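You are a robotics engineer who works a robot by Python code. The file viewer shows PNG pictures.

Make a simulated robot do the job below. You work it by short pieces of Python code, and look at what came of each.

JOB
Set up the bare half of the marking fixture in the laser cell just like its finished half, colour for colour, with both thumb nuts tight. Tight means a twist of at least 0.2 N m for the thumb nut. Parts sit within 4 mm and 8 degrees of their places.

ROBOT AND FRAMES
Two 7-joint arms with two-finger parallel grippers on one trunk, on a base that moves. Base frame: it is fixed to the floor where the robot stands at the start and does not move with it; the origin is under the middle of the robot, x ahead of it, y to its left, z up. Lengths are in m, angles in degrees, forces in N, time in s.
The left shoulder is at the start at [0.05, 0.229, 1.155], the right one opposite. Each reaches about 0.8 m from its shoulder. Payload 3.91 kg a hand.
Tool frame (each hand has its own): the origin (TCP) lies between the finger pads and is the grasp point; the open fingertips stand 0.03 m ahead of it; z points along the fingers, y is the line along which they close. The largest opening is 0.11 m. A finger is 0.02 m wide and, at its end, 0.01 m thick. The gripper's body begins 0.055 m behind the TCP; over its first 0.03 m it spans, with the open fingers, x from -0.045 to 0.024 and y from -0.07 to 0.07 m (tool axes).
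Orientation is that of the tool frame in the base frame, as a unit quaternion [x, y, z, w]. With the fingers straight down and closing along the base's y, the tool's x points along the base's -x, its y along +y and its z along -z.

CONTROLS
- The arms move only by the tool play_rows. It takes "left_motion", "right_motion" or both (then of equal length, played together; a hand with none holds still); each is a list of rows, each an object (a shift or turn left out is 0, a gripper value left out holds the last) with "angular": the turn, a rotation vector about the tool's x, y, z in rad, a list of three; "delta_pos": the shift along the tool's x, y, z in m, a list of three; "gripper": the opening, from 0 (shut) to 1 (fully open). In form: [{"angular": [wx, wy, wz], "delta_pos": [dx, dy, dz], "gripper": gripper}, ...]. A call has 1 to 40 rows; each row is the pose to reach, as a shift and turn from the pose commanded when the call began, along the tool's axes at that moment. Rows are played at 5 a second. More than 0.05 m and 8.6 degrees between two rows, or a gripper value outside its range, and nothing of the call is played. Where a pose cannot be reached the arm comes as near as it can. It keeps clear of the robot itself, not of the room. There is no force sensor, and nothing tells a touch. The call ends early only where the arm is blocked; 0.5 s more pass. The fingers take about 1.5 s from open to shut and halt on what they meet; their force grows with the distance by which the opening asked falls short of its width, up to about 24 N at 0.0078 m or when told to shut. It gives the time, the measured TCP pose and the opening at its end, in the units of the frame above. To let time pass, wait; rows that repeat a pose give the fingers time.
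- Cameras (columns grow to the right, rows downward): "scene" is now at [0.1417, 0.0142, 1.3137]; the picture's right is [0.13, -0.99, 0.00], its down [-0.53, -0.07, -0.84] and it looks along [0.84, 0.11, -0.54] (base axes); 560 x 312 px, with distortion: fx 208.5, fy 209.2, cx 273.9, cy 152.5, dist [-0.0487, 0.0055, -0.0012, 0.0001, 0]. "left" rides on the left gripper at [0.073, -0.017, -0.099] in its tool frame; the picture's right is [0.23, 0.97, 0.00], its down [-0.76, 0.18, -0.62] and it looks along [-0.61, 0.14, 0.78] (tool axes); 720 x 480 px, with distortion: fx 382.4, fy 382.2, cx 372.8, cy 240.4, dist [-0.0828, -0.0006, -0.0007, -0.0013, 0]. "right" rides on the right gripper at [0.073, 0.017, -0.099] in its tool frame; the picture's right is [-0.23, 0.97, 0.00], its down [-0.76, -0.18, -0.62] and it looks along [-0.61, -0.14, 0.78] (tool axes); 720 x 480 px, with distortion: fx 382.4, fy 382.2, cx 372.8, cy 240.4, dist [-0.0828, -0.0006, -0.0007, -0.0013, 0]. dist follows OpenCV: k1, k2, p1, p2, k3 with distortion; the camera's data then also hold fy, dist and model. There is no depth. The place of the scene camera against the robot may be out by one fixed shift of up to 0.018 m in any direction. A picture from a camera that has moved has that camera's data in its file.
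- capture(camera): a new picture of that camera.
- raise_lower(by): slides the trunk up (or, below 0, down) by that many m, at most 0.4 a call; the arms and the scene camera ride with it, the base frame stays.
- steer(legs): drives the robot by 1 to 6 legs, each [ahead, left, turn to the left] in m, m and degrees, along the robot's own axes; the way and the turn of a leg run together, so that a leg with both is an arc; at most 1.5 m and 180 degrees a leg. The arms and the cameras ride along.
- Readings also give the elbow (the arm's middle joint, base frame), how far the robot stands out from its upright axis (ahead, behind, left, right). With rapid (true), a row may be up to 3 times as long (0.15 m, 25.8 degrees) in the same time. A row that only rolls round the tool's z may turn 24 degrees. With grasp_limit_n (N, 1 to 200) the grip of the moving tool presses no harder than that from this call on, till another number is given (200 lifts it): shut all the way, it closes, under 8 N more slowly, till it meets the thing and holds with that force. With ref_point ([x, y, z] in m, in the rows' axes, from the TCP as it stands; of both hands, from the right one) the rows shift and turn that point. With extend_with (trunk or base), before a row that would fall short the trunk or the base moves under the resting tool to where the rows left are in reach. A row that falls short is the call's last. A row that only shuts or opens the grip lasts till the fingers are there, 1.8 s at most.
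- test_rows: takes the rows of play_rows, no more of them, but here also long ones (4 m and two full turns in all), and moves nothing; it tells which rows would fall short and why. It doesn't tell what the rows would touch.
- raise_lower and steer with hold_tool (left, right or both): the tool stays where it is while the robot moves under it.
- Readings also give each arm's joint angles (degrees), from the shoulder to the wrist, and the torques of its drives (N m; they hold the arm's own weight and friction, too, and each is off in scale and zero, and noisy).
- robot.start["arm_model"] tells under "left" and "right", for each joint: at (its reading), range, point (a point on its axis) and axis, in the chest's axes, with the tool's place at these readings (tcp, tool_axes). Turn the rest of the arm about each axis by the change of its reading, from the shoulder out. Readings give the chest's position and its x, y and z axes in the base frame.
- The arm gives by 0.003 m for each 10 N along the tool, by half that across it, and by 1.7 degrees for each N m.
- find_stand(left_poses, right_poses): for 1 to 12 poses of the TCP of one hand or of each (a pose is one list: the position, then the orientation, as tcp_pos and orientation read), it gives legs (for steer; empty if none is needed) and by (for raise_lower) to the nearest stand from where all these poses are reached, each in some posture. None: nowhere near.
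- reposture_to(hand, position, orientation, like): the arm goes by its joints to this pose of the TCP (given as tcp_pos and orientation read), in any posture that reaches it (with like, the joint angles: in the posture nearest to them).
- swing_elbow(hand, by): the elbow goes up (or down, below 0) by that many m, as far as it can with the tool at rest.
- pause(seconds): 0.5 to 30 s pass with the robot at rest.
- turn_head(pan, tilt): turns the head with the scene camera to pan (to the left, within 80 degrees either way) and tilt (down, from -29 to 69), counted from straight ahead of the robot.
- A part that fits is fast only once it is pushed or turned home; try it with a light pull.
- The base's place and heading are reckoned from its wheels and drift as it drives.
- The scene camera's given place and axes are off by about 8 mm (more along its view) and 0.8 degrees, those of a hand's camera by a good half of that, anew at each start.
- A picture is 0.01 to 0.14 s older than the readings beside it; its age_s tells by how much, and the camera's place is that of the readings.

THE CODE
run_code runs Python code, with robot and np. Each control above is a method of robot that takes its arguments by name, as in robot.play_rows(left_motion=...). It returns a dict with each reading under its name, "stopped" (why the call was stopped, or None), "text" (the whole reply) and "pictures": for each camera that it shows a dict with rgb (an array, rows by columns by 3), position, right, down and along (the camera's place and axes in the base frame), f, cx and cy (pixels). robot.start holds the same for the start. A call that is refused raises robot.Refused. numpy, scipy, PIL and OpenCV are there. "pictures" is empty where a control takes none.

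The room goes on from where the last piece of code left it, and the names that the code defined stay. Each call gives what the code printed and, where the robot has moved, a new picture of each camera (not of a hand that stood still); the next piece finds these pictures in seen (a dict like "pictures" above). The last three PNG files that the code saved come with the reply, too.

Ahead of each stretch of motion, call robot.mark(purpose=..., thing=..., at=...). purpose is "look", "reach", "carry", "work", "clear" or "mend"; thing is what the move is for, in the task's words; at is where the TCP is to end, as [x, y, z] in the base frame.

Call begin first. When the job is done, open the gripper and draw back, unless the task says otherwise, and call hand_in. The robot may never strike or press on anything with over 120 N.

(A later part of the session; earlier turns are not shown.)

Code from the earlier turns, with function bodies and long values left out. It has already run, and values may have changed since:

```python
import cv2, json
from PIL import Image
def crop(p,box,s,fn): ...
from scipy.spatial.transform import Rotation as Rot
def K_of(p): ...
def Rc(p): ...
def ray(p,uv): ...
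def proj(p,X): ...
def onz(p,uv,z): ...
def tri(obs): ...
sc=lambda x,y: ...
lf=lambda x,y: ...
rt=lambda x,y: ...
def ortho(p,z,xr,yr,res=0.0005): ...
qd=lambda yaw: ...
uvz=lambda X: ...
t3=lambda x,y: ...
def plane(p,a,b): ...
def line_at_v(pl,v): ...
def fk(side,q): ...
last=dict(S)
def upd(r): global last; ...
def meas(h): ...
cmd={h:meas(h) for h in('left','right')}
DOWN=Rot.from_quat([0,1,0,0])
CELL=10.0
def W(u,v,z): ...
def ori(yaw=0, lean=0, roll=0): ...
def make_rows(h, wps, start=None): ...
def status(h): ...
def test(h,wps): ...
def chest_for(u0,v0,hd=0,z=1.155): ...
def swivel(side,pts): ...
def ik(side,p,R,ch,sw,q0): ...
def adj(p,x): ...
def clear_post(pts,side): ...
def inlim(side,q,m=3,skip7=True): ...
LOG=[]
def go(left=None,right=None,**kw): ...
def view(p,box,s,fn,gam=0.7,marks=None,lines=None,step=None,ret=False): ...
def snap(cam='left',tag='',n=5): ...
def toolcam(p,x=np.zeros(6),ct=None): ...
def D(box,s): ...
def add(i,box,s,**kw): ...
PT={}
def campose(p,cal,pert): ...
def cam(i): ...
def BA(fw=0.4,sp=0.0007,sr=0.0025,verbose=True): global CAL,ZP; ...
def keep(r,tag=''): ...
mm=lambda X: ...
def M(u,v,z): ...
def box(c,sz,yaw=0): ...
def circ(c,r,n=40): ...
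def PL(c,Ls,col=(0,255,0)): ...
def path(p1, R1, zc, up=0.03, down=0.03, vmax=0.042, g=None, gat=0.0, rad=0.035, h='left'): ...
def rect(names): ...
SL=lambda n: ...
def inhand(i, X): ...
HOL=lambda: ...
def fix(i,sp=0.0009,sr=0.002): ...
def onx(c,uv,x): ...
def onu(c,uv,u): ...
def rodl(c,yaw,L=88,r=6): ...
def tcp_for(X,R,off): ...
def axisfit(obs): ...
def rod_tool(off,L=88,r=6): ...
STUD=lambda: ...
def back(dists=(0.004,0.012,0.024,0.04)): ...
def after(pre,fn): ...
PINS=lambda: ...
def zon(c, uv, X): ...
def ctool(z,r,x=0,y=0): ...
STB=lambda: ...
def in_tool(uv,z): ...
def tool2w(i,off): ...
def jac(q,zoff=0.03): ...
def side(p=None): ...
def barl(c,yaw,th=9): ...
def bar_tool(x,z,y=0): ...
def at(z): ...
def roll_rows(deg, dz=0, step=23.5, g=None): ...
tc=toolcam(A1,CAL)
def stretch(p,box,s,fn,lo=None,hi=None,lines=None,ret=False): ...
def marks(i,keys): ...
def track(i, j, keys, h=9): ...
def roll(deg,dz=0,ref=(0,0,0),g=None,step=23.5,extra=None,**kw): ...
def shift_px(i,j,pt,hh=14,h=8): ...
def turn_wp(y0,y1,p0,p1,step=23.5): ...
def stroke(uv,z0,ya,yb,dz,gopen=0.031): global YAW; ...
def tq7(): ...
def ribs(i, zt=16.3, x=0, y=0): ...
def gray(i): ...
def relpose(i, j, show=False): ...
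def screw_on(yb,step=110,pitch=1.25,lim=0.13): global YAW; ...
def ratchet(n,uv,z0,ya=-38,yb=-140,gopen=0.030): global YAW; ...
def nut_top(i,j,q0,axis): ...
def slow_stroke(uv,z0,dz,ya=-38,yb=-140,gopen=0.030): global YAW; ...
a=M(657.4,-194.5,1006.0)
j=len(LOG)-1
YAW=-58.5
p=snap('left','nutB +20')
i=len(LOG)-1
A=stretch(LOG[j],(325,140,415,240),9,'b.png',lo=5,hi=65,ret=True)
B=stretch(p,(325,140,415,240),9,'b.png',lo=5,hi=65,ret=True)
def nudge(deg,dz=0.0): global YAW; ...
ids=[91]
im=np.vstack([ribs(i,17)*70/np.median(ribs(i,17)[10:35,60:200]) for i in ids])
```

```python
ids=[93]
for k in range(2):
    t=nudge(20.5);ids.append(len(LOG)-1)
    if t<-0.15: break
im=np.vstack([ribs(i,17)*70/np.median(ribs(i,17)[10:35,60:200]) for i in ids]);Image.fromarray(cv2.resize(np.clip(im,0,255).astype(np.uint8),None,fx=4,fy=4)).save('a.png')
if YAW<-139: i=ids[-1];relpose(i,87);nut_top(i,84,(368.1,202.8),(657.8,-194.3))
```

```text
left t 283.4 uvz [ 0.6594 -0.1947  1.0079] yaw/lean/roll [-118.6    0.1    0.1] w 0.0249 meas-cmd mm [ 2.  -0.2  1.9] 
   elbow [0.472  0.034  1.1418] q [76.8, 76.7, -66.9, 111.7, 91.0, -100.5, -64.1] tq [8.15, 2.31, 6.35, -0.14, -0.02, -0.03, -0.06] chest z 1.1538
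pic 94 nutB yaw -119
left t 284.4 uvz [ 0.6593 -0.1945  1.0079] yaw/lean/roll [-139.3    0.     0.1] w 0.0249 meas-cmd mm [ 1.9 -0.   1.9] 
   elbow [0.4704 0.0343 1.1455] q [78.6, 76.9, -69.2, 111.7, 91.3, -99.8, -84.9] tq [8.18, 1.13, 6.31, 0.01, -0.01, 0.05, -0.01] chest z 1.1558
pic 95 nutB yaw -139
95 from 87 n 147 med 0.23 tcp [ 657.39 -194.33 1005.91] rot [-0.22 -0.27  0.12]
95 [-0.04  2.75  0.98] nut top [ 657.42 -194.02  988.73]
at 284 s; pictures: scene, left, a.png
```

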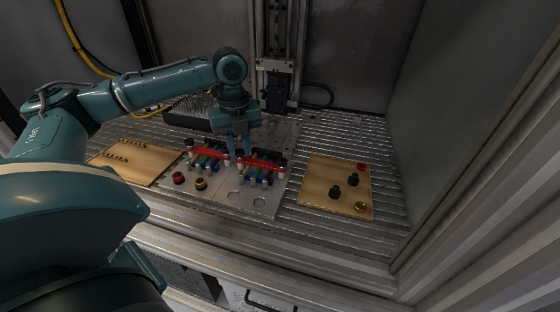

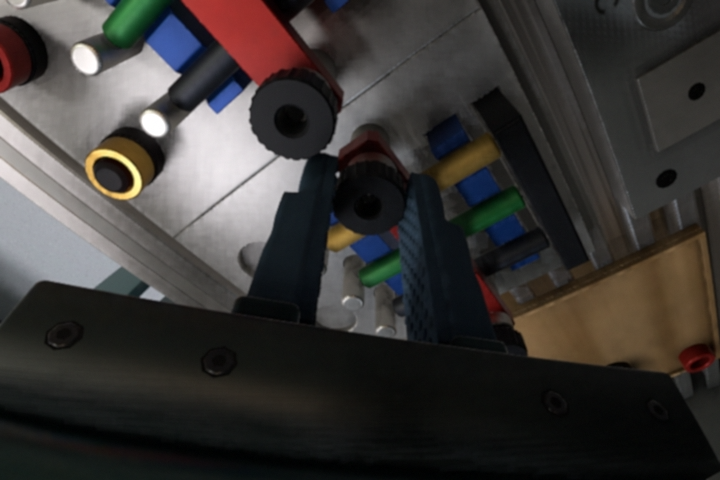

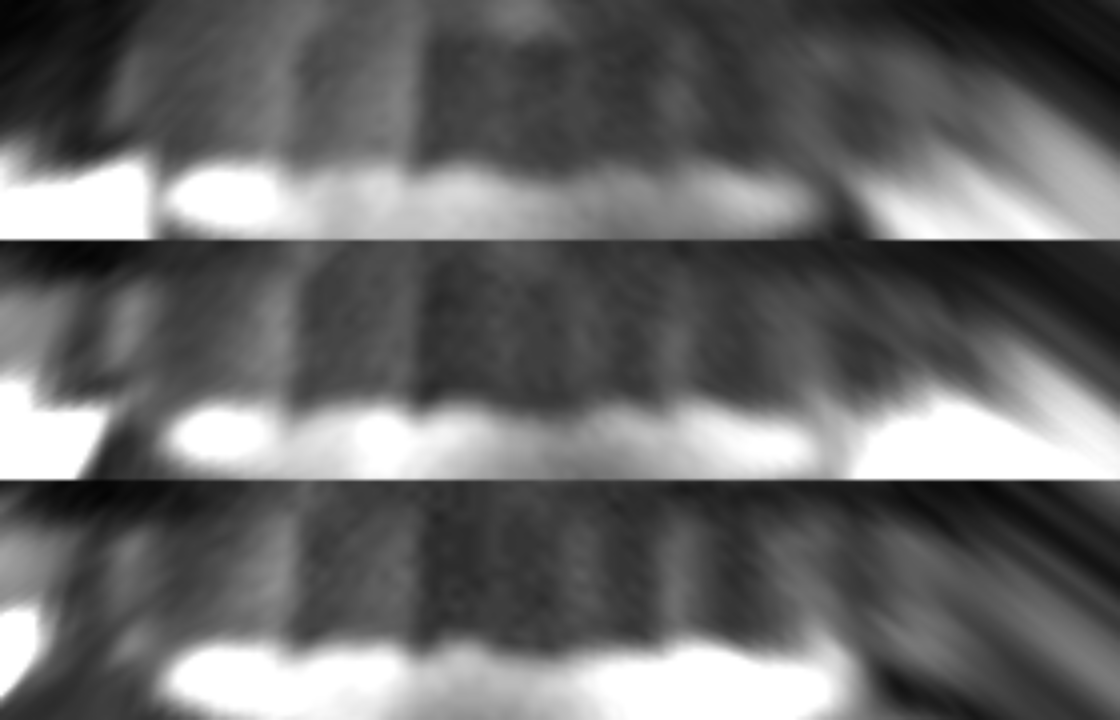

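```python
a=M(657.4,-194.5,1006.3)
r=go(left=[dict(g=0.030,n=1)]+turn_wp(YAW,-38,cmd['left'][0],a));print('free tq7',tq7());YAW=-38
r=go(left=[dict(g=0,n=1)])
p=snap('left','nutB regrip');ids=[len(LOG)-1]
for k in range(3):
    t=nudge(33.5,0.05);ids.append(len(LOG)-1)
    if t<-0.2: break
im=np.vstack([ribs(i,17)*70/np.median(ribs(i,17)[10:35,60:200]) for i in ids]);Image.fromarray(cv2.resize(np.clip(im,0,255).astype(np.uint8),None,fx=4,fy=4)).save('a.png')
```

```text
left t 286.4 uvz [ 0.6577 -0.195   1.0069] yaw/lean/roll [-37.8  -0.1  -0. ] w 0.0296 meas-cmd mm [ 0.3 -0.5  0.6] 
   elbow [0.4671 0.0365 1.145 ] q [78.3, 76.7, -69.0, 111.5, 91.1, -100.1, 16.7] tq [8.4, 2.07, 6.18, -0.51, 0.07, 0.02, 0.12] chest z 1.1562
free tq7 0.12
left t 286.9 uvz [ 0.6578 -0.1949  1.0069] yaw/lean/roll [-37.7  -0.2  -0.1] w 0.0248 meas-cmd mm [ 0.4 -0.4  0.6] 
   elbow [0.4671 0.0365 1.145 ] q [78.3, 76.7, -68.9, 111.5, 91.1, -100.1, 16.8] tq [8.86, 1.72, 6.23, -0.51, 0.08, 0.01, 0.02] chest z 1.1562
pic 96 nutB regrip
left t 288.0 uvz [ 0.6578 -0.1949  1.0068] yaw/lean/roll [-71.2  -0.3  -0.2] w 0.0248 meas-cmd mm [ 0.4 -0.4  0.6] 
   elbow [0.4719 0.0325 1.1437] q [77.1, 76.6, -67.6, 111.5, 90.9, -100.4, -16.6] tq [8.29, 1.33, 6.17, 0.05, -0.12, 0.05, -0.05] chest z 1.1562
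pic 97 nutB yaw -71
left t 289.0 uvz [ 0.6578 -0.1949  1.0067] yaw/lean/roll [-104.6   -0.1   -0.1] w 0.0248 meas-cmd mm [ 0.4 -0.4  0.5] 
   elbow [0.4716 0.0317 1.1429] q [76.0, 76.5, -66.3, 111.6, 90.6, -100.6, -50.2] tq [8.6, 1.42, 6.26, -0.4, 0.06, -0.17, -0.08] chest z 1.1562
pic 98 nutB yaw -105
left t 290.0 uvz [ 0.6579 -0.1948  1.0066] yaw/lean/roll [-138.    -0.1    0.1] w 0.025 meas-cmd mm [ 0.5 -0.3  0.5] 
   elbow [0.4704 0.0314 1.1447] q [77.8, 76.7, -68.6, 111.7, 90.8, -99.9, -83.7] tq [8.55, 1.24, 6.64, -0.22, -0.03, 0.1, -0.04] chest z 1.1571
pic 99 nutB yaw -138
at 290 s; pictures: scene, a.png
```

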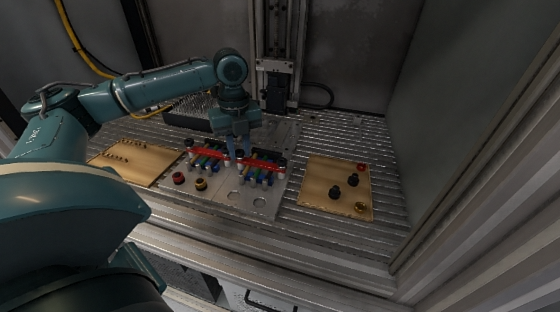

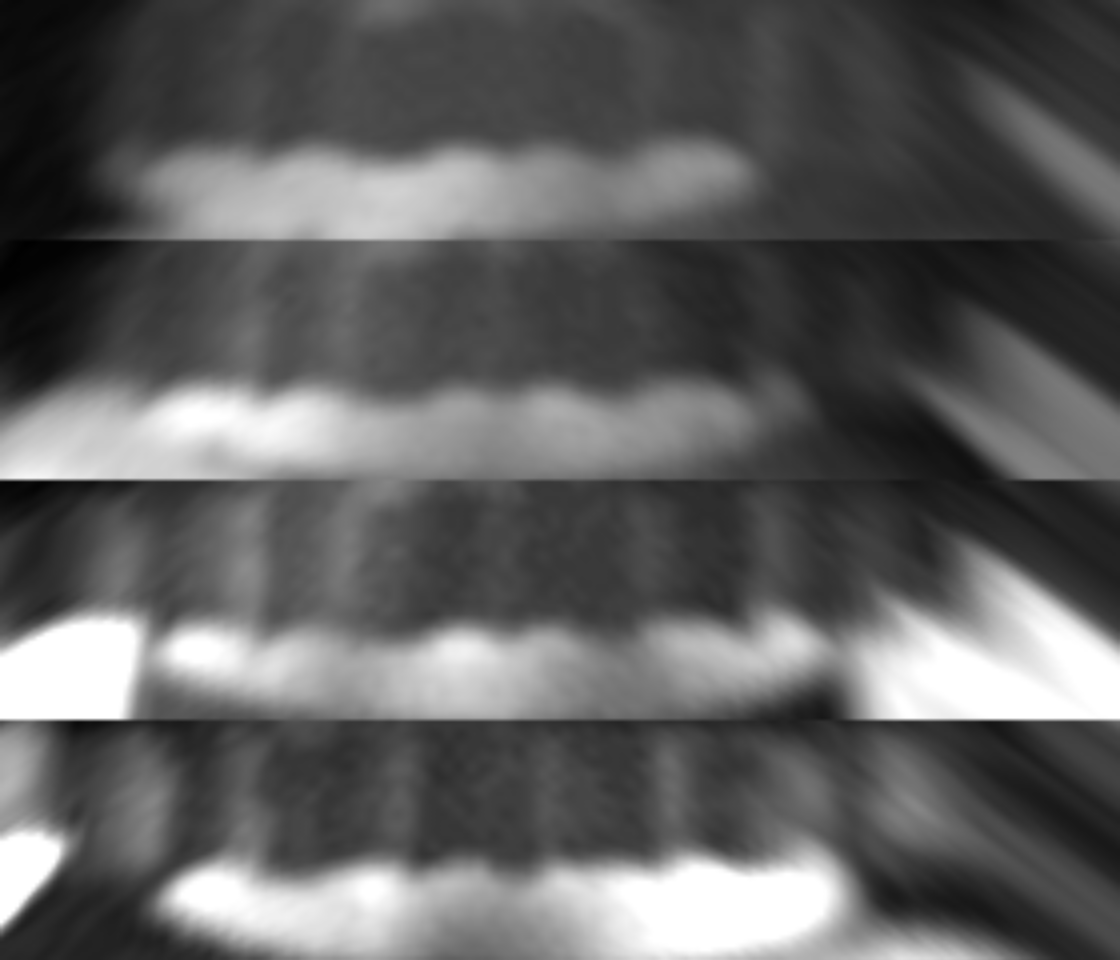

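```python
a=cmd['left'][0];ids=[99]
for k in range(5):
    YAW-=0.35
    p0,R0=cmd['left'];r=go(left=[dict(p=a,R=ori(YAW),n=1)])
    snap('left','wind',n=4);ids.append(len(LOG)-1)
def rib_shift(i,j):
    A=ribs(j,17)[10:46,40:230];B=ribs(i,17)[10:46,40:230]
    hp=lambda X:(X-cv2.GaussianBlur(X,(0,0),sigmaX=14,sigmaY=0.1)).astype(np.float32)
    m=cv2.matchTemplate(hp(B),hp(A)[:,24:-24].copy(),cv2.TM_CCOEFF_NORMED)[0];x=int(np.clip(m.argmax(),1,len(m)-2))
    return round(0.5*(x-24+(m[x-1]-m[x+1])/2/(m[x-1]-2*m[x]+m[x+1])),2),round(float(m.max()),2)
for i in ids:
    relpose(i,87);print('   tq7',LOG[i]['tq'][6],'rib shift',rib_shift(i,99))
```

```text
left t 290.2 uvz [ 0.6579 -0.1949  1.0066] yaw/lean/roll [-138.5   -0.    -0.1] w 0.0249 meas-cmd mm [ 0.5 -0.4  0.5] 
   elbow [0.4704 0.0314 1.1447] q [77.8, 76.7, -68.5, 111.7, 90.8, -99.9, -83.9] tq [8.22, 1.46, 6.29, -0.24, -0.01, 0.19, -0.06] chest z 1.1571
pic 100 wind
left t 290.5 uvz [ 0.6579 -0.1949  1.0066] yaw/lean/roll [-138.6   -0.     0. ] w 0.0249 meas-cmd mm [ 0.5 -0.4  0.5] 
   elbow [0.4704 0.0314 1.1447] q [77.8, 76.8, -68.5, 111.7, 90.8, -99.9, -84.2] tq [8.42, 1.55, 6.7, -0.18, 0.02, 0.12, -0.05] chest z 1.1571
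pic 101 wind
left t 290.8 uvz [ 0.6579 -0.1949  1.0066] yaw/lean/roll [-138.9   -0.2   -0.1] w 0.0249 meas-cmd mm [ 0.5 -0.4  0.5] 
   elbow [0.4704 0.0314 1.1447] q [77.7, 76.8, -68.5, 111.7, 90.8, -99.9, -84.4] tq [8.54, 1.88, 5.99, 0.74, 0.41, -0.09, -0.07] chest z 1.1571
pic 102 wind
left t 291.3 uvz [ 0.6578 -0.1949  1.0066] yaw/lean/roll [-139.4   -0.2    0.1] w 0.0249 meas-cmd mm [ 0.4 -0.4  0.5] 
   elbow [0.4704 0.0314 1.1447] q [77.7, 76.9, -68.5, 111.8, 90.8, -99.8, -85.1] tq [7.86, 2.68, 6.18, -0.17, 0.04, -0.35, -0.03] chest z 1.1571
pic 103 wind
left t 291.7 uvz [ 0.6579 -0.1948  1.0066] yaw/lean/roll [-139.8   -0.1    0.2] w 0.0249 meas-cmd mm [ 0.5 -0.3  0.5] 
   elbow [0.4679 0.035  1.1453] q [77.7, 76.9, -68.5, 111.8, 90.8, -99.8, -85.4] tq [8.18, 1.19, 6.13, -0.64, -0.01, -0.2, -0.05] chest z 1.1571
pic 104 wind
99 from 87 n 142 med 0.34 tcp [ 657.73 -193.97 1005.46] rot [ 0.04 -0.36  0.65]
   tq7 -0.04 rib shift (np.float32(0.0), 1.0)
100 from 87 n 144 med 0.27 tcp [ 657.78 -194.01 1005.4 ] rot [ 0.03 -0.37  0.23]
   tq7 -0.06 rib shift (np.float32(-0.6), 0.91)
101 from 87 n 146 med 0.24 tcp [ 657.79 -194.07 1005.37] rot [ 0.02 -0.35  0.27]
   tq7 -0.05 rib shift (np.float32(-0.78), 0.9)
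102 from 87 n 147 med 0.23 tcp [ 657.76 -194.07 1005.34] rot [ 0.01 -0.36  0.34]
   tq7 -0.07 rib shift (np.float32(-1.18), 0.91)
103 from 87 n 149 med 0.15 tcp [ 657.72 -194.13 1005.32] rot [ 0.02 -0.44  0.12]
   tq7 -0.03 rib shift (np.float32(-1.55), 0.89)
104 from 87 n 147 med 0.14 tcp [ 657.78 -194.09 1005.26] rot [-0.03 -0.44  0.18]
   tq7 -0.05 rib shift (np.float32(-1.62), 0.89)
at 292 s; pictures: scene
```

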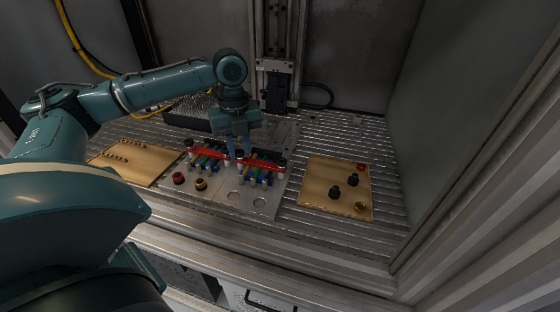

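```python
print(r['text'])
print(robot.start['text'][:3000])
print([ (i,LOG[i]['tq'][6]) for i in range(30,len(LOG)) if 'tq' in LOG[i]])
print([m for m in dir(robot) if not m.startswith('_')])
```

```text
t: 291.7
left_tcp_pos: [0.6817, -0.0776, 1.0066]
left_orientation: [0.906, 0.424, 0.001, 0.001]
left_width: 0.0249
left_joint angles: [77.7, 76.9, -68.5, 111.8, 90.8, -99.8, -85.4]
left_joint torques: [8.18, 1.19, 6.13, -0.64, -0.01, -0.2, -0.05]
left_elbow: [0.4547, 0.1157, 1.1453]
right_tcp_pos: [0.3925, -0.716, 0.9796]
right_orientation: [0.087, 0.989, 0.011, -0.122]
right_width: 0.1099
right_joint angles: [102.3, 88.6, -100.4, 143.9, -76.6, 98.7, -123.7]
right_joint torques: [5.87, -1.8, 4.37, -0.07, 0.15, -0.03, 0.03]
right_elbow: [0.2122, -0.9221, 1.1576]
left joints allow a turn about the tool's z of: [80.0, -250.0]
trunk travel left (down, up): [-0.375, 0.128]
robot x, y, heading: [0.2322, -0.3801, -10.0]
stands out: [0.454, 0.295, 0.591, 0.6]
chest position: [0.2299, -0.3789, 1.1571]
chest axes: [[0.9848, -0.1739, -0.0002], [0.1739, 0.9848, 0.0001], [0.0001, -0.0002, 1.0]]
head pan, tilt: [38.1, 38.0]
t: 0.0
left_tcp_pos: [0.3805, 0.1701, 1.2631]
left_orientation: [-0.001, 1.0, 0.0, 0.001]
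left_width: 0.1102
left_joint angles: [128.0, 37.8, -84.4, 93.0, 124.3, -115.2, 64.7]
left_joint torques: [10.92, -2.06, 5.21, -2.73, 0.0, 0.1, 0.1]
left_elbow: [0.2524, 0.4031, 1.3162]
right_tcp_pos: [0.3003, -0.1817, 1.2457]
right_orientation: [0.001, 1.0, 0.0, 0.0]
right_width: 0.1099
right_joint angles: [126.9, 46.2, -76.1, 110.7, -48.0, 115.2, -102.3]
right_joint torques: [11.35, -2.13, 4.37, -3.44, 0.0, -0.22, 0.05]
right_elbow: [0.2285, -0.4395, 1.2965]
trunk travel left (down, up): [-0.375, 0.128]
robot x, y, heading: [-0.0014, -0.0028, -0.3]
stands out: [0.426, 0.295, 0.468, 0.504]
chest position: [0.0003, -0.0008, 1.1554]
chest axes: [[1.0, 0.0, 0.0], [0.0, 1.0, 0.0], [0.0, 0.0, 1.0]]
head pan, tilt: [7.2, 32.5]
[(30, 0.1), (31, 0.15), (32, 0.08), (33, 0.07), (34, 0.08), (35, 0.16), (36, 0.14), (37, 0.08), (38, 0.05), (39, 0.07), (40, 0.05), (41, 0.16), (42, 0.17), (43, 0.12), (44, 0.15), (45, 0.14), (46, 0.06), (47, 0.12), (48, 0.15), (49, 0.13), (50, 0.08), (51, 0.08), (52, 0.1), (53, 0.15), (54, 0.07), (55, 0.15), (56, 0.15), (57, 0.15), (58, 0.06), (59, 0.12), (60, 0.1), (61, 0.12), (62, 0.13), (63, 0.12), (64, 0.11), (65, 0.09), (66, 0.1), (67, 0.11), (68, 0.06), (69, 0.07), (70, 0.03), (71, 0.08), (72, 0.08), (73, 0.03), (74, 0.08), (75, 0.02), (76, -0.01), (77, -0.14), (78, -0.14), (79, -0.05), (80, 0.05), (81, 0.11), (82, 0.1), (83, 0.07), (84, 0.07), (85, 0.06), (86, 0.02), (87, 0.06), (88, 0.06), (89, 0.11), (90, 0.02), (91, 0.02), (92, 0.02), (93, 0.0), (94, -0.06), (95, -0.01), (96, 0.02), (97, -0.05), (98, -0.08), (99, -0.04), (100, -0.06), (101, -0.05), (102, -0.07), (103, -0.03), (104, -0.05)]
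['Refused', 'start']
at 292 s; pictures: none, as the robot has not moved
```

```python
a=cmd['left'][0].copy();robot.mark(purpose='work',thing='thumb nut',at=(a-[0,0,0.006]).tolist())
def fz():
    J,_=jac(last['left_joint angles']);return J
for dz in(3.5,6.5):
    r=go(left=[dict(p=a-[0,0,dz/1e3],n=1)])
    snap('left','press',n=4);i=len(LOG)-1
    relpose(i,104);print('   nut px',shift_px(i,104,(368,208),hh=18),'cmd z',mm(cmd['left'][0])[2])
print(np.round(fz(),3))
```

```text
left t 292.1 uvz [ 0.6579 -0.1948  1.0066] yaw/lean/roll [-139.9   -0.2    0.1] w 0.0249 meas-cmd mm [ 0.5 -0.3  4. ] 
   elbow [0.4684 0.0328 1.1447] q [77.6, 76.8, -68.4, 111.7, 90.7, -99.7, -85.5] tq [5.86, 0.93, 4.23, -0.29, -0.01, 0.2, 0.0] chest z 1.1573
pic 105 press
105 from 104 n 148 med 0.1 tcp [ 657.83 -194.12 1005.23] rot [ 0.01 -0.47 -0.11]
   nut px [-0.03  0.11  0.99] cmd z 1002.6
left t 292.5 uvz [ 0.6578 -0.1948  1.0066] yaw/lean/roll [-139.9   -0.4    0.3] w 0.0249 meas-cmd mm [ 0.4 -0.3  7. ] 
   elbow [0.4699 0.0304 1.1448] q [77.5, 76.8, -68.4, 111.7, 90.6, -99.6, -85.7] tq [3.94, 1.3, 2.5, 0.19, 0.03, 0.4, 0.04] chest z 1.1566
pic 106 press
106 from 104 n 144 med 0.1 tcp [ 657.78 -194.11 1005.21] rot [-0.   -0.58 -0.19]
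   nut px [-0.12  0.14  0.99] cmd z 999.6
[[ 0.17  -0.062  0.345]
 [-0.007  0.402  0.032]
 [ 0.15  -0.08   0.303]
 [-0.204 -0.168 -0.001]
 [-0.176 -0.126 -0.001]
 [ 0.128 -0.179  0.001]
 [ 0.     0.     0.   ]]
at 293 s; pictures: scene
```

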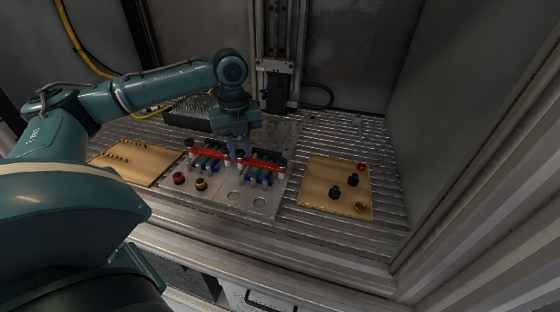

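```python
for dz in(10.5,):
    r=go(left=[dict(p=a-[0,0,dz/1e3],n=1)])
    snap('left','press',n=4);i=len(LOG)-1
    relpose(i,104);print('   nut px',shift_px(i,104,(368,208),hh=18),'cmd z',mm(cmd['left'][0])[2],'F',(8.3-last['left_joint torques'][0])/0.345,(6.25-last['left_joint torques'][2])/0.303)
```

```text
left t 293.1 uvz [ 0.6584 -0.1952  1.0034] yaw/lean/roll [-140.2   -0.5    0.3] w 0.0251 meas-cmd mm [ 1.  -0.7  7.8] 
   elbow [0.4678 0.0352 1.1449] q [77.1, 77.0, -68.5, 111.9, 90.3, -99.1, -85.8] tq [3.3, 1.28, 1.73, -0.43, 0.02, 0.33, 0.16] chest z 1.1565
pic 107 press
107 from 104 n 121 med 0.22 tcp [ 657.67 -194.12 1002.2 ] rot [-0.06 -0.83 -0.33]
   nut px [-0.09  4.28  0.89] cmd z 995.6 F 14.49275362318841 14.917491749174916
at 293 s; pictures: scene, left
```

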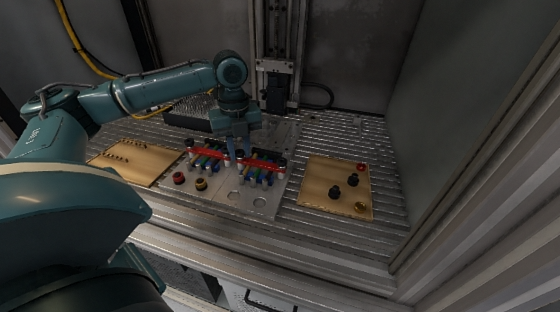

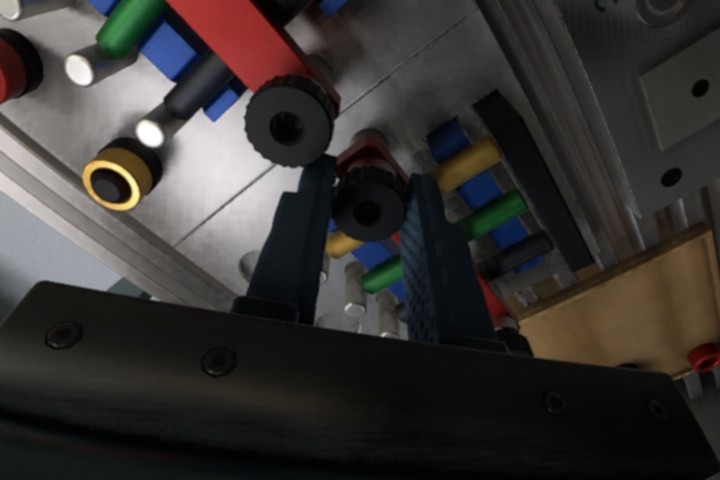

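```python
robot.mark(purpose='work',thing='thumb nut',at=M(657.4,-194.5,1019.5).tolist())
UV=(657.4,-194.4)
Rr=ori(YAW)
r=go(left=[dict(p=M(*UV,1003),n=1),dict(g=0.030,n=1),dict(p=M(*UV,1014),n=1),dict(p=M(*UV,1023),n=1),dict(p=M(*UV,1023),g=0.017,n=1),dict(g=0.017,n=1)])
p=snap('left','tips over nutB');i=len(LOG)-1
relpose(i,95)
c=cam(i)
stretch(p,(310,120,430,240),8,'b.png',lo=2,hi=90,lines=PL(c,[circ(M(657.6,-194.15,988.8),12.2)],(255,0,255)))
```

```text
left t 295.1 uvz [ 0.6574 -0.1942  1.0237] yaw/lean/roll [-140.     0.2    0.1] w 0.017 meas-cmd mm [-0.   0.2  0.7] 
   elbow [0.4722 0.034  1.147 ] q [79.1, 76.3, -66.8, 111.0, 92.2, -102.7, -85.7] tq [8.53, 1.24, 6.03, -0.48, -0.01, 0.13, 0.08] chest z 1.1569
pic 108 tips over nutB
108 from 95 n 127 med 0.61 tcp [ 658.49 -193.35 1023.01] rot [-0.28  0.28 -0.33]
at 295 s; pictures: scene, left, b.png
```

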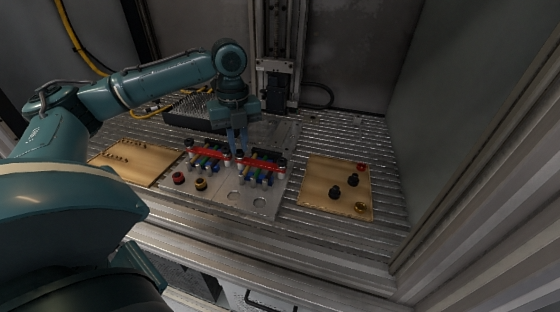

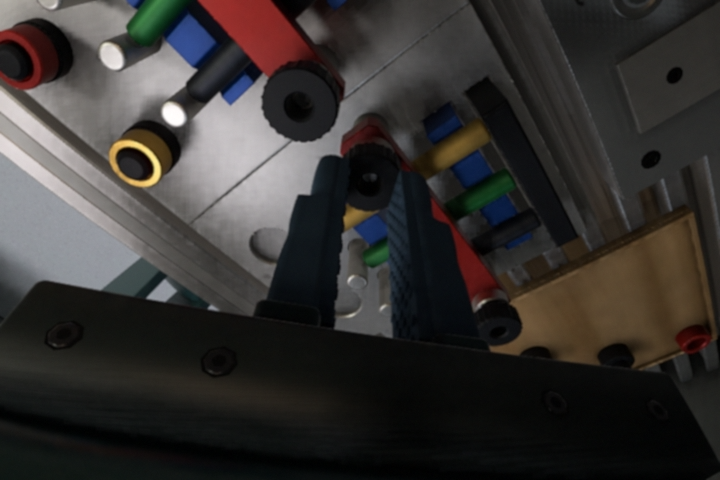

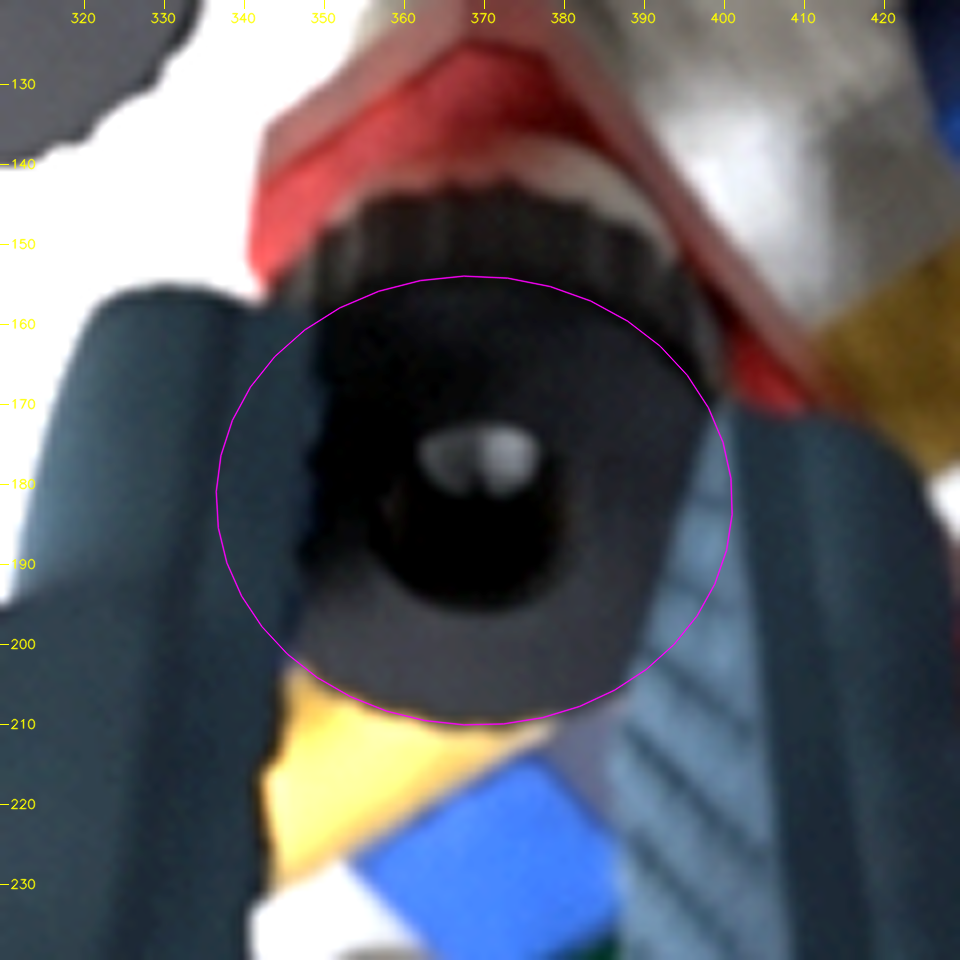

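```python
def Fz(t0=(8.5,6.15)): 
    J,_=jac(last['left_joint angles']);t=last['left_joint torques'];return np.round([(t0[0]-t[0])/J[0,2],(t0[1]-t[2])/J[2,2]],1)
UV=(657.1,-194.6)
r=go(left=[dict(p=M(*UV,z),n=1) for z in(1019,1014,1009,1004)]);print('Fz',Fz(),'side',side())
p=snap('left','press nutB');j=len(LOG)-1
t=nudge(15);i=len(LOG)-1;print('Fz',Fz(),'side',side(),'tq7',t)
A=stretch(LOG[j],(325,130,415,225),9,'b.png',lo=2,hi=55,ret=True);B=stretch(LOG[i],(325,130,415,225),9,'b.png',lo=2,hi=55,ret=True)
Image.fromarray(np.hstack([A,B])).save('b.png')
im=np.vstack([ribs(k,30)*70/np.median(ribs(k,30)[10:35,80:180]) for k in(j,i)]);Image.fromarray(cv2.resize(np.clip(im,0,255).astype(np.uint8),None,fx=4,fy=4)).save('a.png')
```

```text
left t 296.2 uvz [ 0.6574 -0.1941  1.0208] yaw/lean/roll [-140.1   -0.4    0.7] w 0.0167 meas-cmd mm [ 0.3  0.5 16.8] 
   elbow [0.4704 0.0328 1.1445] q [78.2, 76.6, -66.7, 111.3, 91.4, -101.5, -85.9] tq [-3.94, -0.52, -4.31, 0.52, 0.22, 1.06, 0.16] chest z 1.1564
Fz [36.  34.6] side [-1.8  4. ]
pic 109 press nutB
left t 297.4 uvz [ 0.6565 -0.1967  1.0211] yaw/lean/roll [-154.6   -0.5    0.2] w 0.0177 meas-cmd mm [-0.6 -2.1 17.1] 
   elbow [0.4715 0.0329 1.1451] q [77.8, 76.3, -66.1, 111.5, 91.3, -101.9, -100.0] tq [-3.19, -0.44, -4.12, -0.11, 0.19, 0.4, -0.1] chest z 1.156
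pic 110 nutB yaw -155
Fz [33.9 34.1] side [-0.2  1.5] tq7 -0.1
at 297 s; pictures: scene, left, b.png, a.png
```

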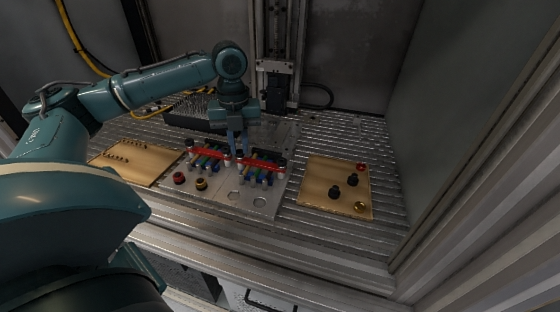

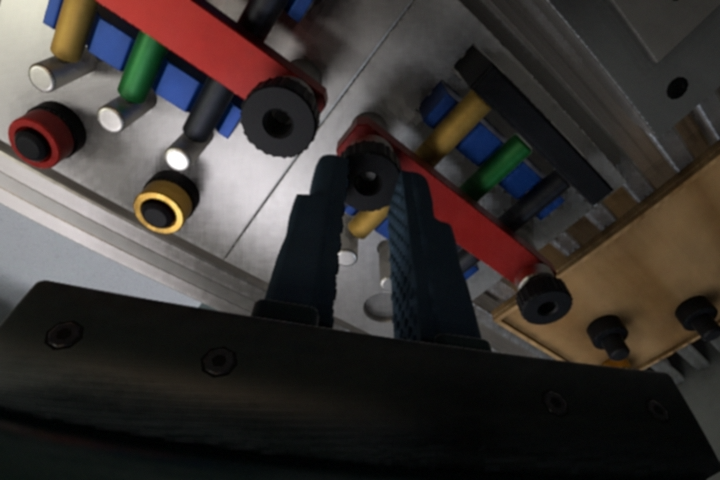

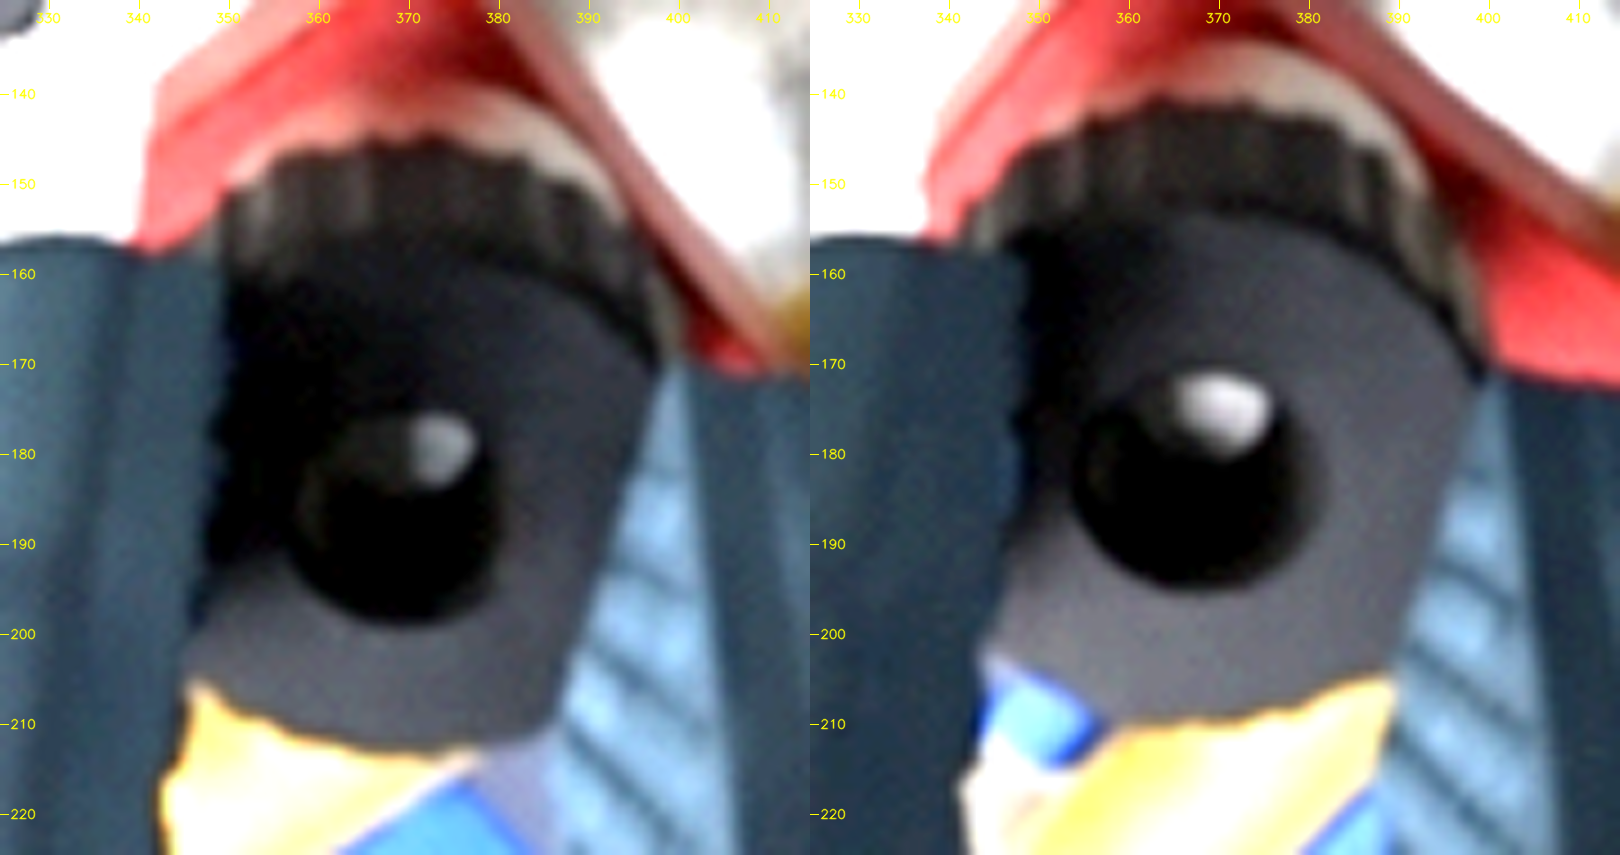

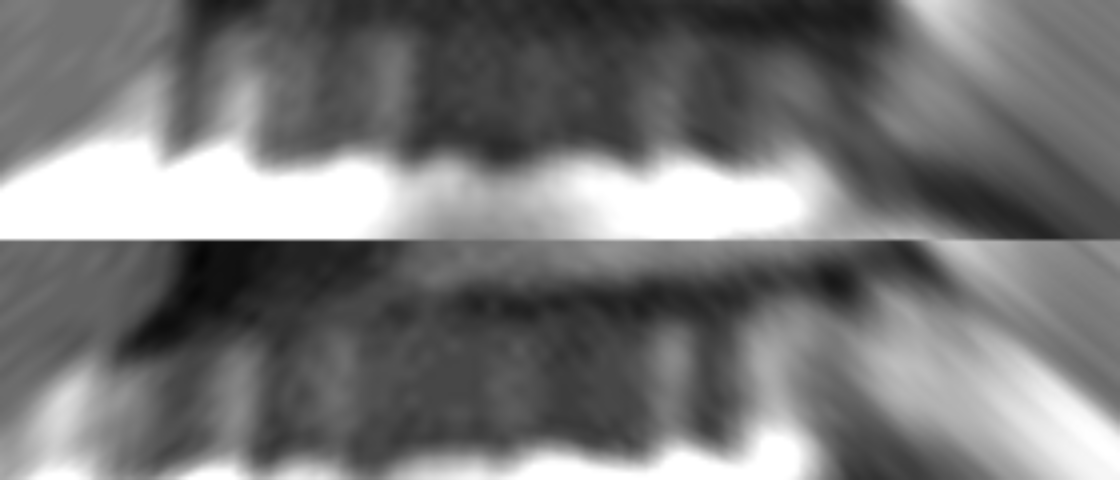

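```python
def yaw_of(i): return (Rot.from_euler('z',-CELL,degrees=True)*LOG[i]['cmd'][1]*DOWN.inv()).as_euler('ZYX',degrees=True)[0]
def fit_nut(i,zt,px0):
    # centre of the nut's top in tool axes from the bore's edge
    g=cv2.GaussianBlur(cv2.cvtColor(LOG[i]['rgb'],cv2.COLOR_RGB2GRAY).astype(np.float32),(0,0),0.7);g=np.log(g+8)
    o=in_tool(px0,zt);best=None;th=np.radians(np.r_[110:250:4.])
    def sc(x,y):
        v=[]
        for r_ in(12.0,13.0):
            uv=proj(tc,np.c_[x+r_*np.cos(th[8:-8]),y+r_*np.sin(th[8:-8]),np.full(len(th)-16,zt)]/1e3).astype(np.float32)
            v.append(cv2.remap(g,uv[None,:,0],uv[None,:,1],cv2.INTER_LINEAR)[0].mean())
        return v[1]-v[0]
    return o[0],o[1]
def ribsW(i,zt,x,y,a0,span=75):
    # a0: room angle (as hand yaw) in the middle of the strip
    th=np.radians(np.arange(-span,span,0.5)+(yaw_of(i)-a0+180)%360-180);g=cv2.cvtColor(LOG[i]['rgb'],cv2.COLOR_RGB2GRAY).astype(np.float32);rows=[]
    for z in np.arange(zt+1,zt+14,0.25):
        uv=proj(tc,np.c_[x+12.6*np.cos(th),y+12.6*np.sin(th),np.full(len(th),z)]/1e3).astype(np.float32)
        rows.append(cv2.remap(g,uv[None,:,0],uv[None,:,1],cv2.INTER_CUBIC)[0])
    rows=np.array(rows);return rows*70/np.median(rows[4:24,110:190])
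def strips(L,a0,fn='a.png'):
    im=np.vstack([ribsW(i,zt,*in_tool(px,zt)[:2],a0) for i,zt,px in L]);im=cv2.resize(np.clip(im,0,255).astype(np.uint8),None,fx=4,fy=3)
    for k in range(0,im.shape[1],80): cv2.line(im,(k,0),(k,6),255,1)
    Image.fromarray(im).save(fn)
q104=np.array([368.1,202.8])+shift_px(104,84,(368,208),hh=18)[:2]
strips([(104,16.6,q104),(108,34,(368.2,183.6)),(109,30.5,(369,186.3)),(110,30.5,(367.7,182.4))],-145)
print(q104,in_tool((369,186.3),30.5),in_tool((367.7,182.4),30.5))
```

```text
[367.52 207.75] [-0.01 -0.08 30.5 ] [ 1.49 -0.91 30.5 ]
at 297 s; pictures: a.png
```

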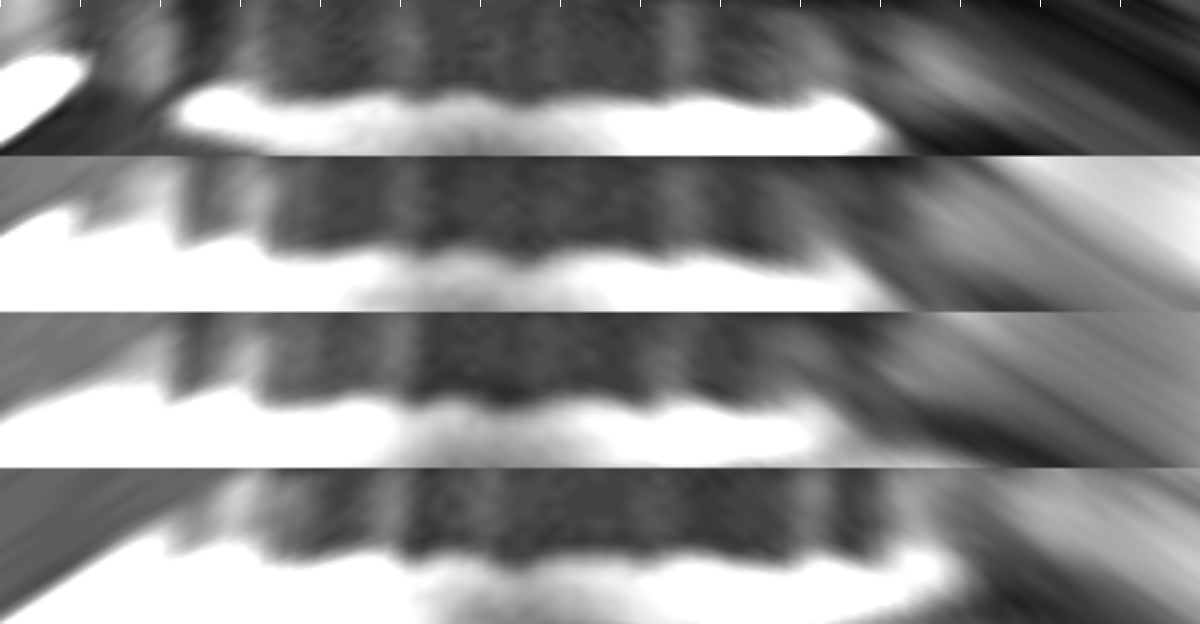

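```python
UV=(658.2,-192.7)
r=go(left=[dict(p=M(657.6,-193.7,1000),n=1),dict(p=M(*UV,996.5),n=1)]);print('Fz',Fz(),'side',side())
t=nudge(20);i=len(LOG)-1;print('Fz',Fz(),'side',side(),'tq7',t)
A=stretch(LOG[110],(325,130,415,225),9,'b.png',lo=2,hi=55,ret=True);B=stretch(LOG[i],(325,130,415,225),9,'b.png',lo=2,hi=55,ret=True)
Image.fromarray(np.hstack([A,B])).save('b.png')
s=shift_px(i,110,(368,186),hh=15);print(s);q=np.array([367.7,182.4])+s[:2]
strips([(109,30.5,(369,186.3)),(110,30.5,(367.7,182.4)),(i,30.5,q)],-157)
```

```text
left t 298.0 uvz [ 0.6563 -0.1966  1.021 ] yaw/lean/roll [-154.7   -0.7    0.4] w 0.0177 meas-cmd mm [-1.9 -3.9 24.5] 
   elbow [0.4705 0.0301 1.143 ] q [77.5, 76.5, -66.0, 111.3, 91.2, -101.5, -100.5] tq [-8.44, 0.99, -8.45, -0.82, -0.82, 0.47, -0.14] chest z 1.1569
Fz [49.  48.2] side [-4.2 -1. ]
left t 299.1 uvz [ 0.6551 -0.1958  1.0205] yaw/lean/roll [-174.5   -0.9    0.4] w 0.0175 meas-cmd mm [-3.1 -3.1 24. ] 
   elbow [0.4713 0.0352 1.1435] q [76.8, 76.7, -65.2, 111.6, 91.4, -101.6, -120.2] tq [-7.24, 0.79, -7.17, -1.55, -1.73, 1.07, -0.29] chest z 1.1563
pic 111 nutB yaw -175
Fz [45.7 44.1] side [-9.2 -1.2] tq7 -0.29
[ 1.2  -4.2   0.93]
at 299 s; pictures: scene, left, b.png, a.png
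```

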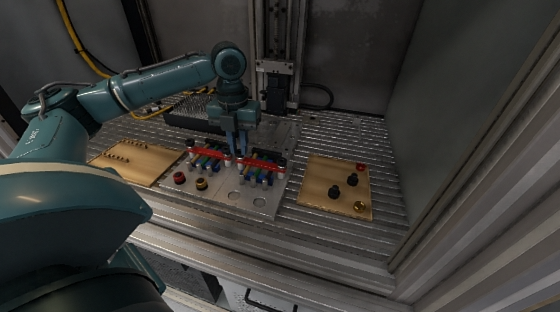

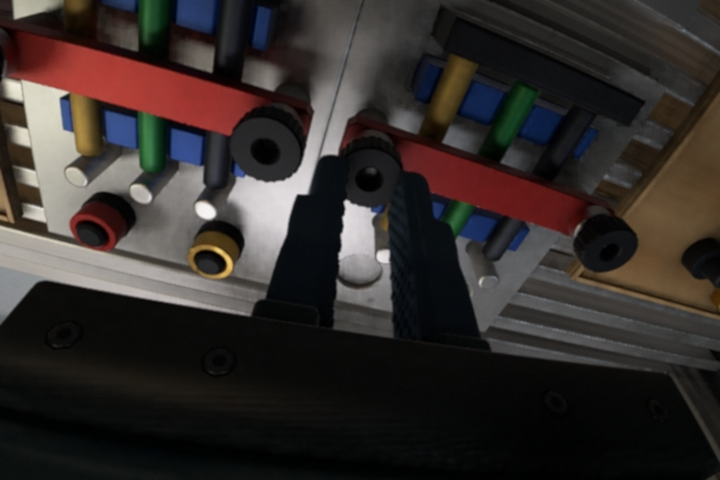

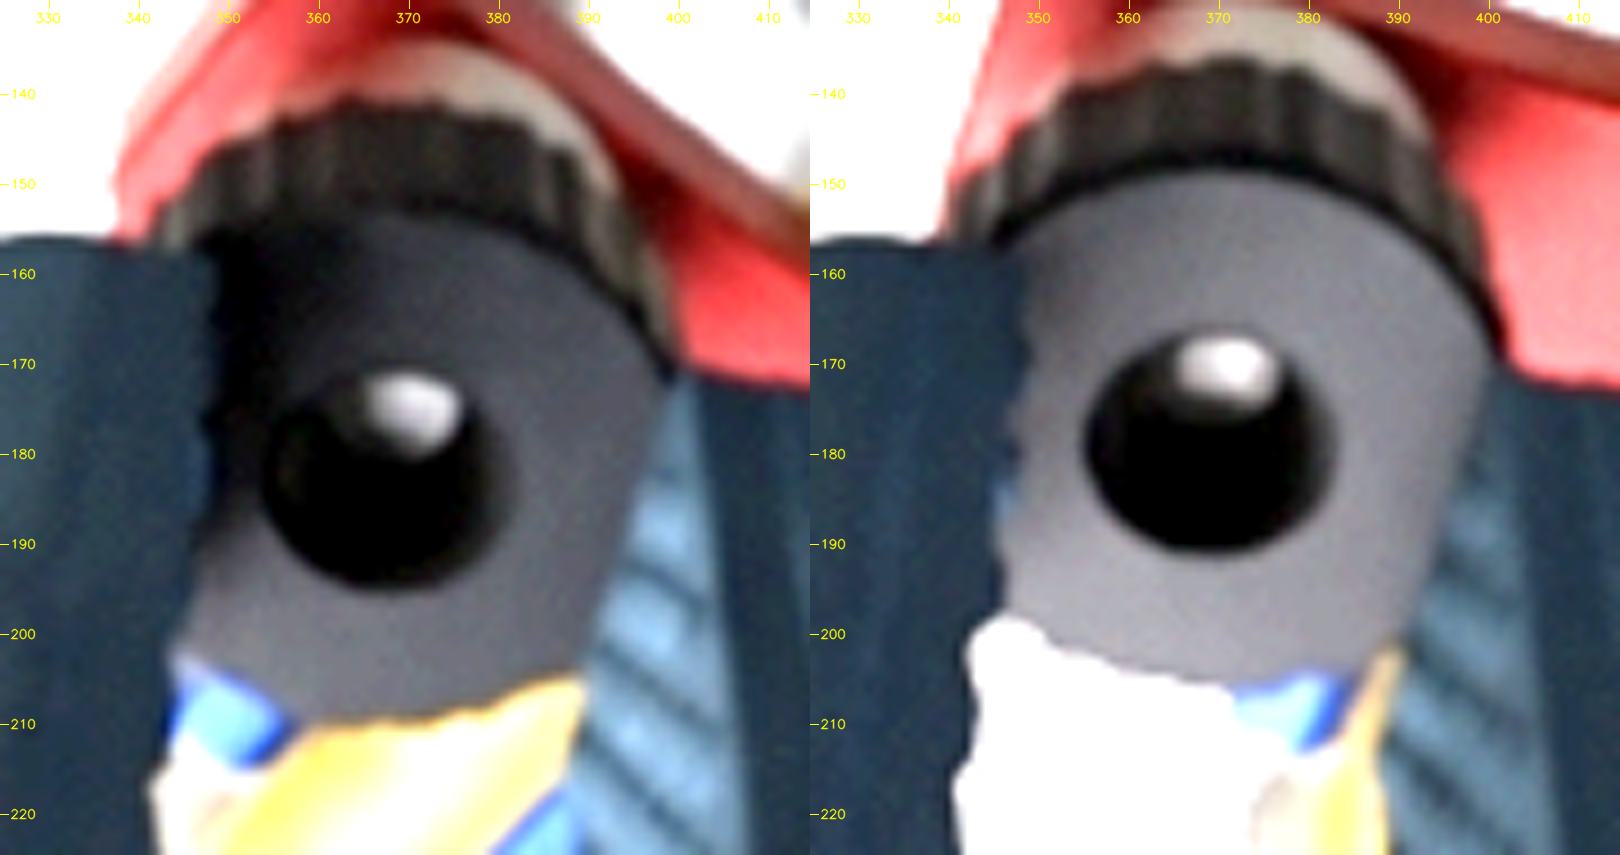

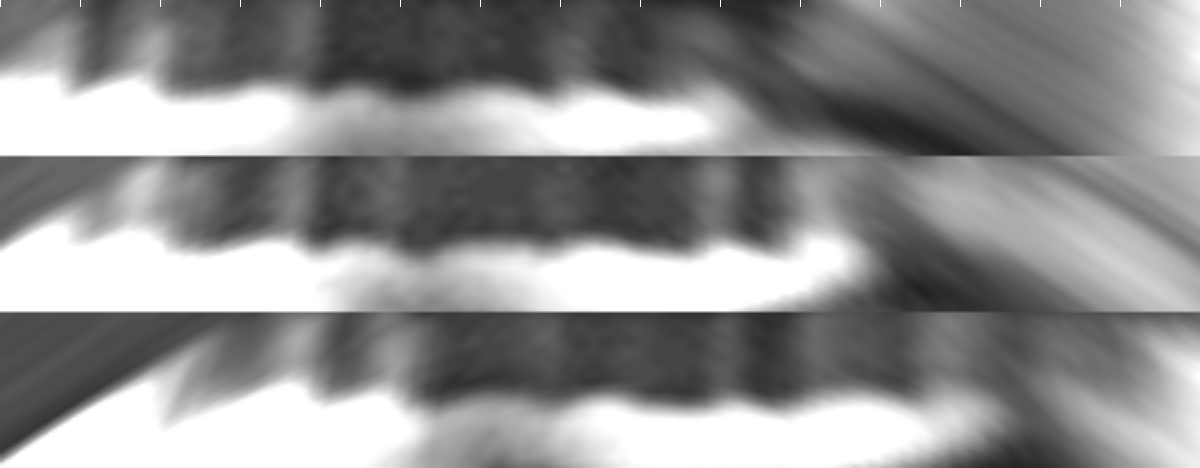

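```python
def bore(i,px0,R=5.0,zt=None):
    pass
tiles=[]
S={}
for i in(96,97,98,104,111):
    c=cam(i)
    row=[]
    for k,X in(('fnR',PT['fnR']),('nB',M(657.7,-194.2,989))):
        q=proj(c,X);x0,y0=int(q[0])-25,int(q[1])-25;S[i,k]=(x0,y0)
        row.append(stretch(LOG[i],(x0,y0,x0+50,y0+50),7,'',lo=2,hi=max(30,float(np.percentile(LOG[i]['rgb'][y0:y0+50,x0:x0+50],60))*1.6),ret=True))
    tiles.append(np.vstack(row))
Image.fromarray(np.hstack(tiles)).save('a.png');print(S)
```

```text
{(96, 'fnR'): (453, 140), (96, 'nB'): (345, 181), (97, 'fnR'): (412, 88), (97, 'nB'): (345, 180), (98, 'fnR'): (338, 68), (98, 'nB'): (344, 180), (104, 'fnR'): (263, 99), (104, 'nB'): (343, 183), (111, 'fnR'): (228, 172), (111, 'nB'): (347, 200)}
at 299 s; pictures: a.png
```

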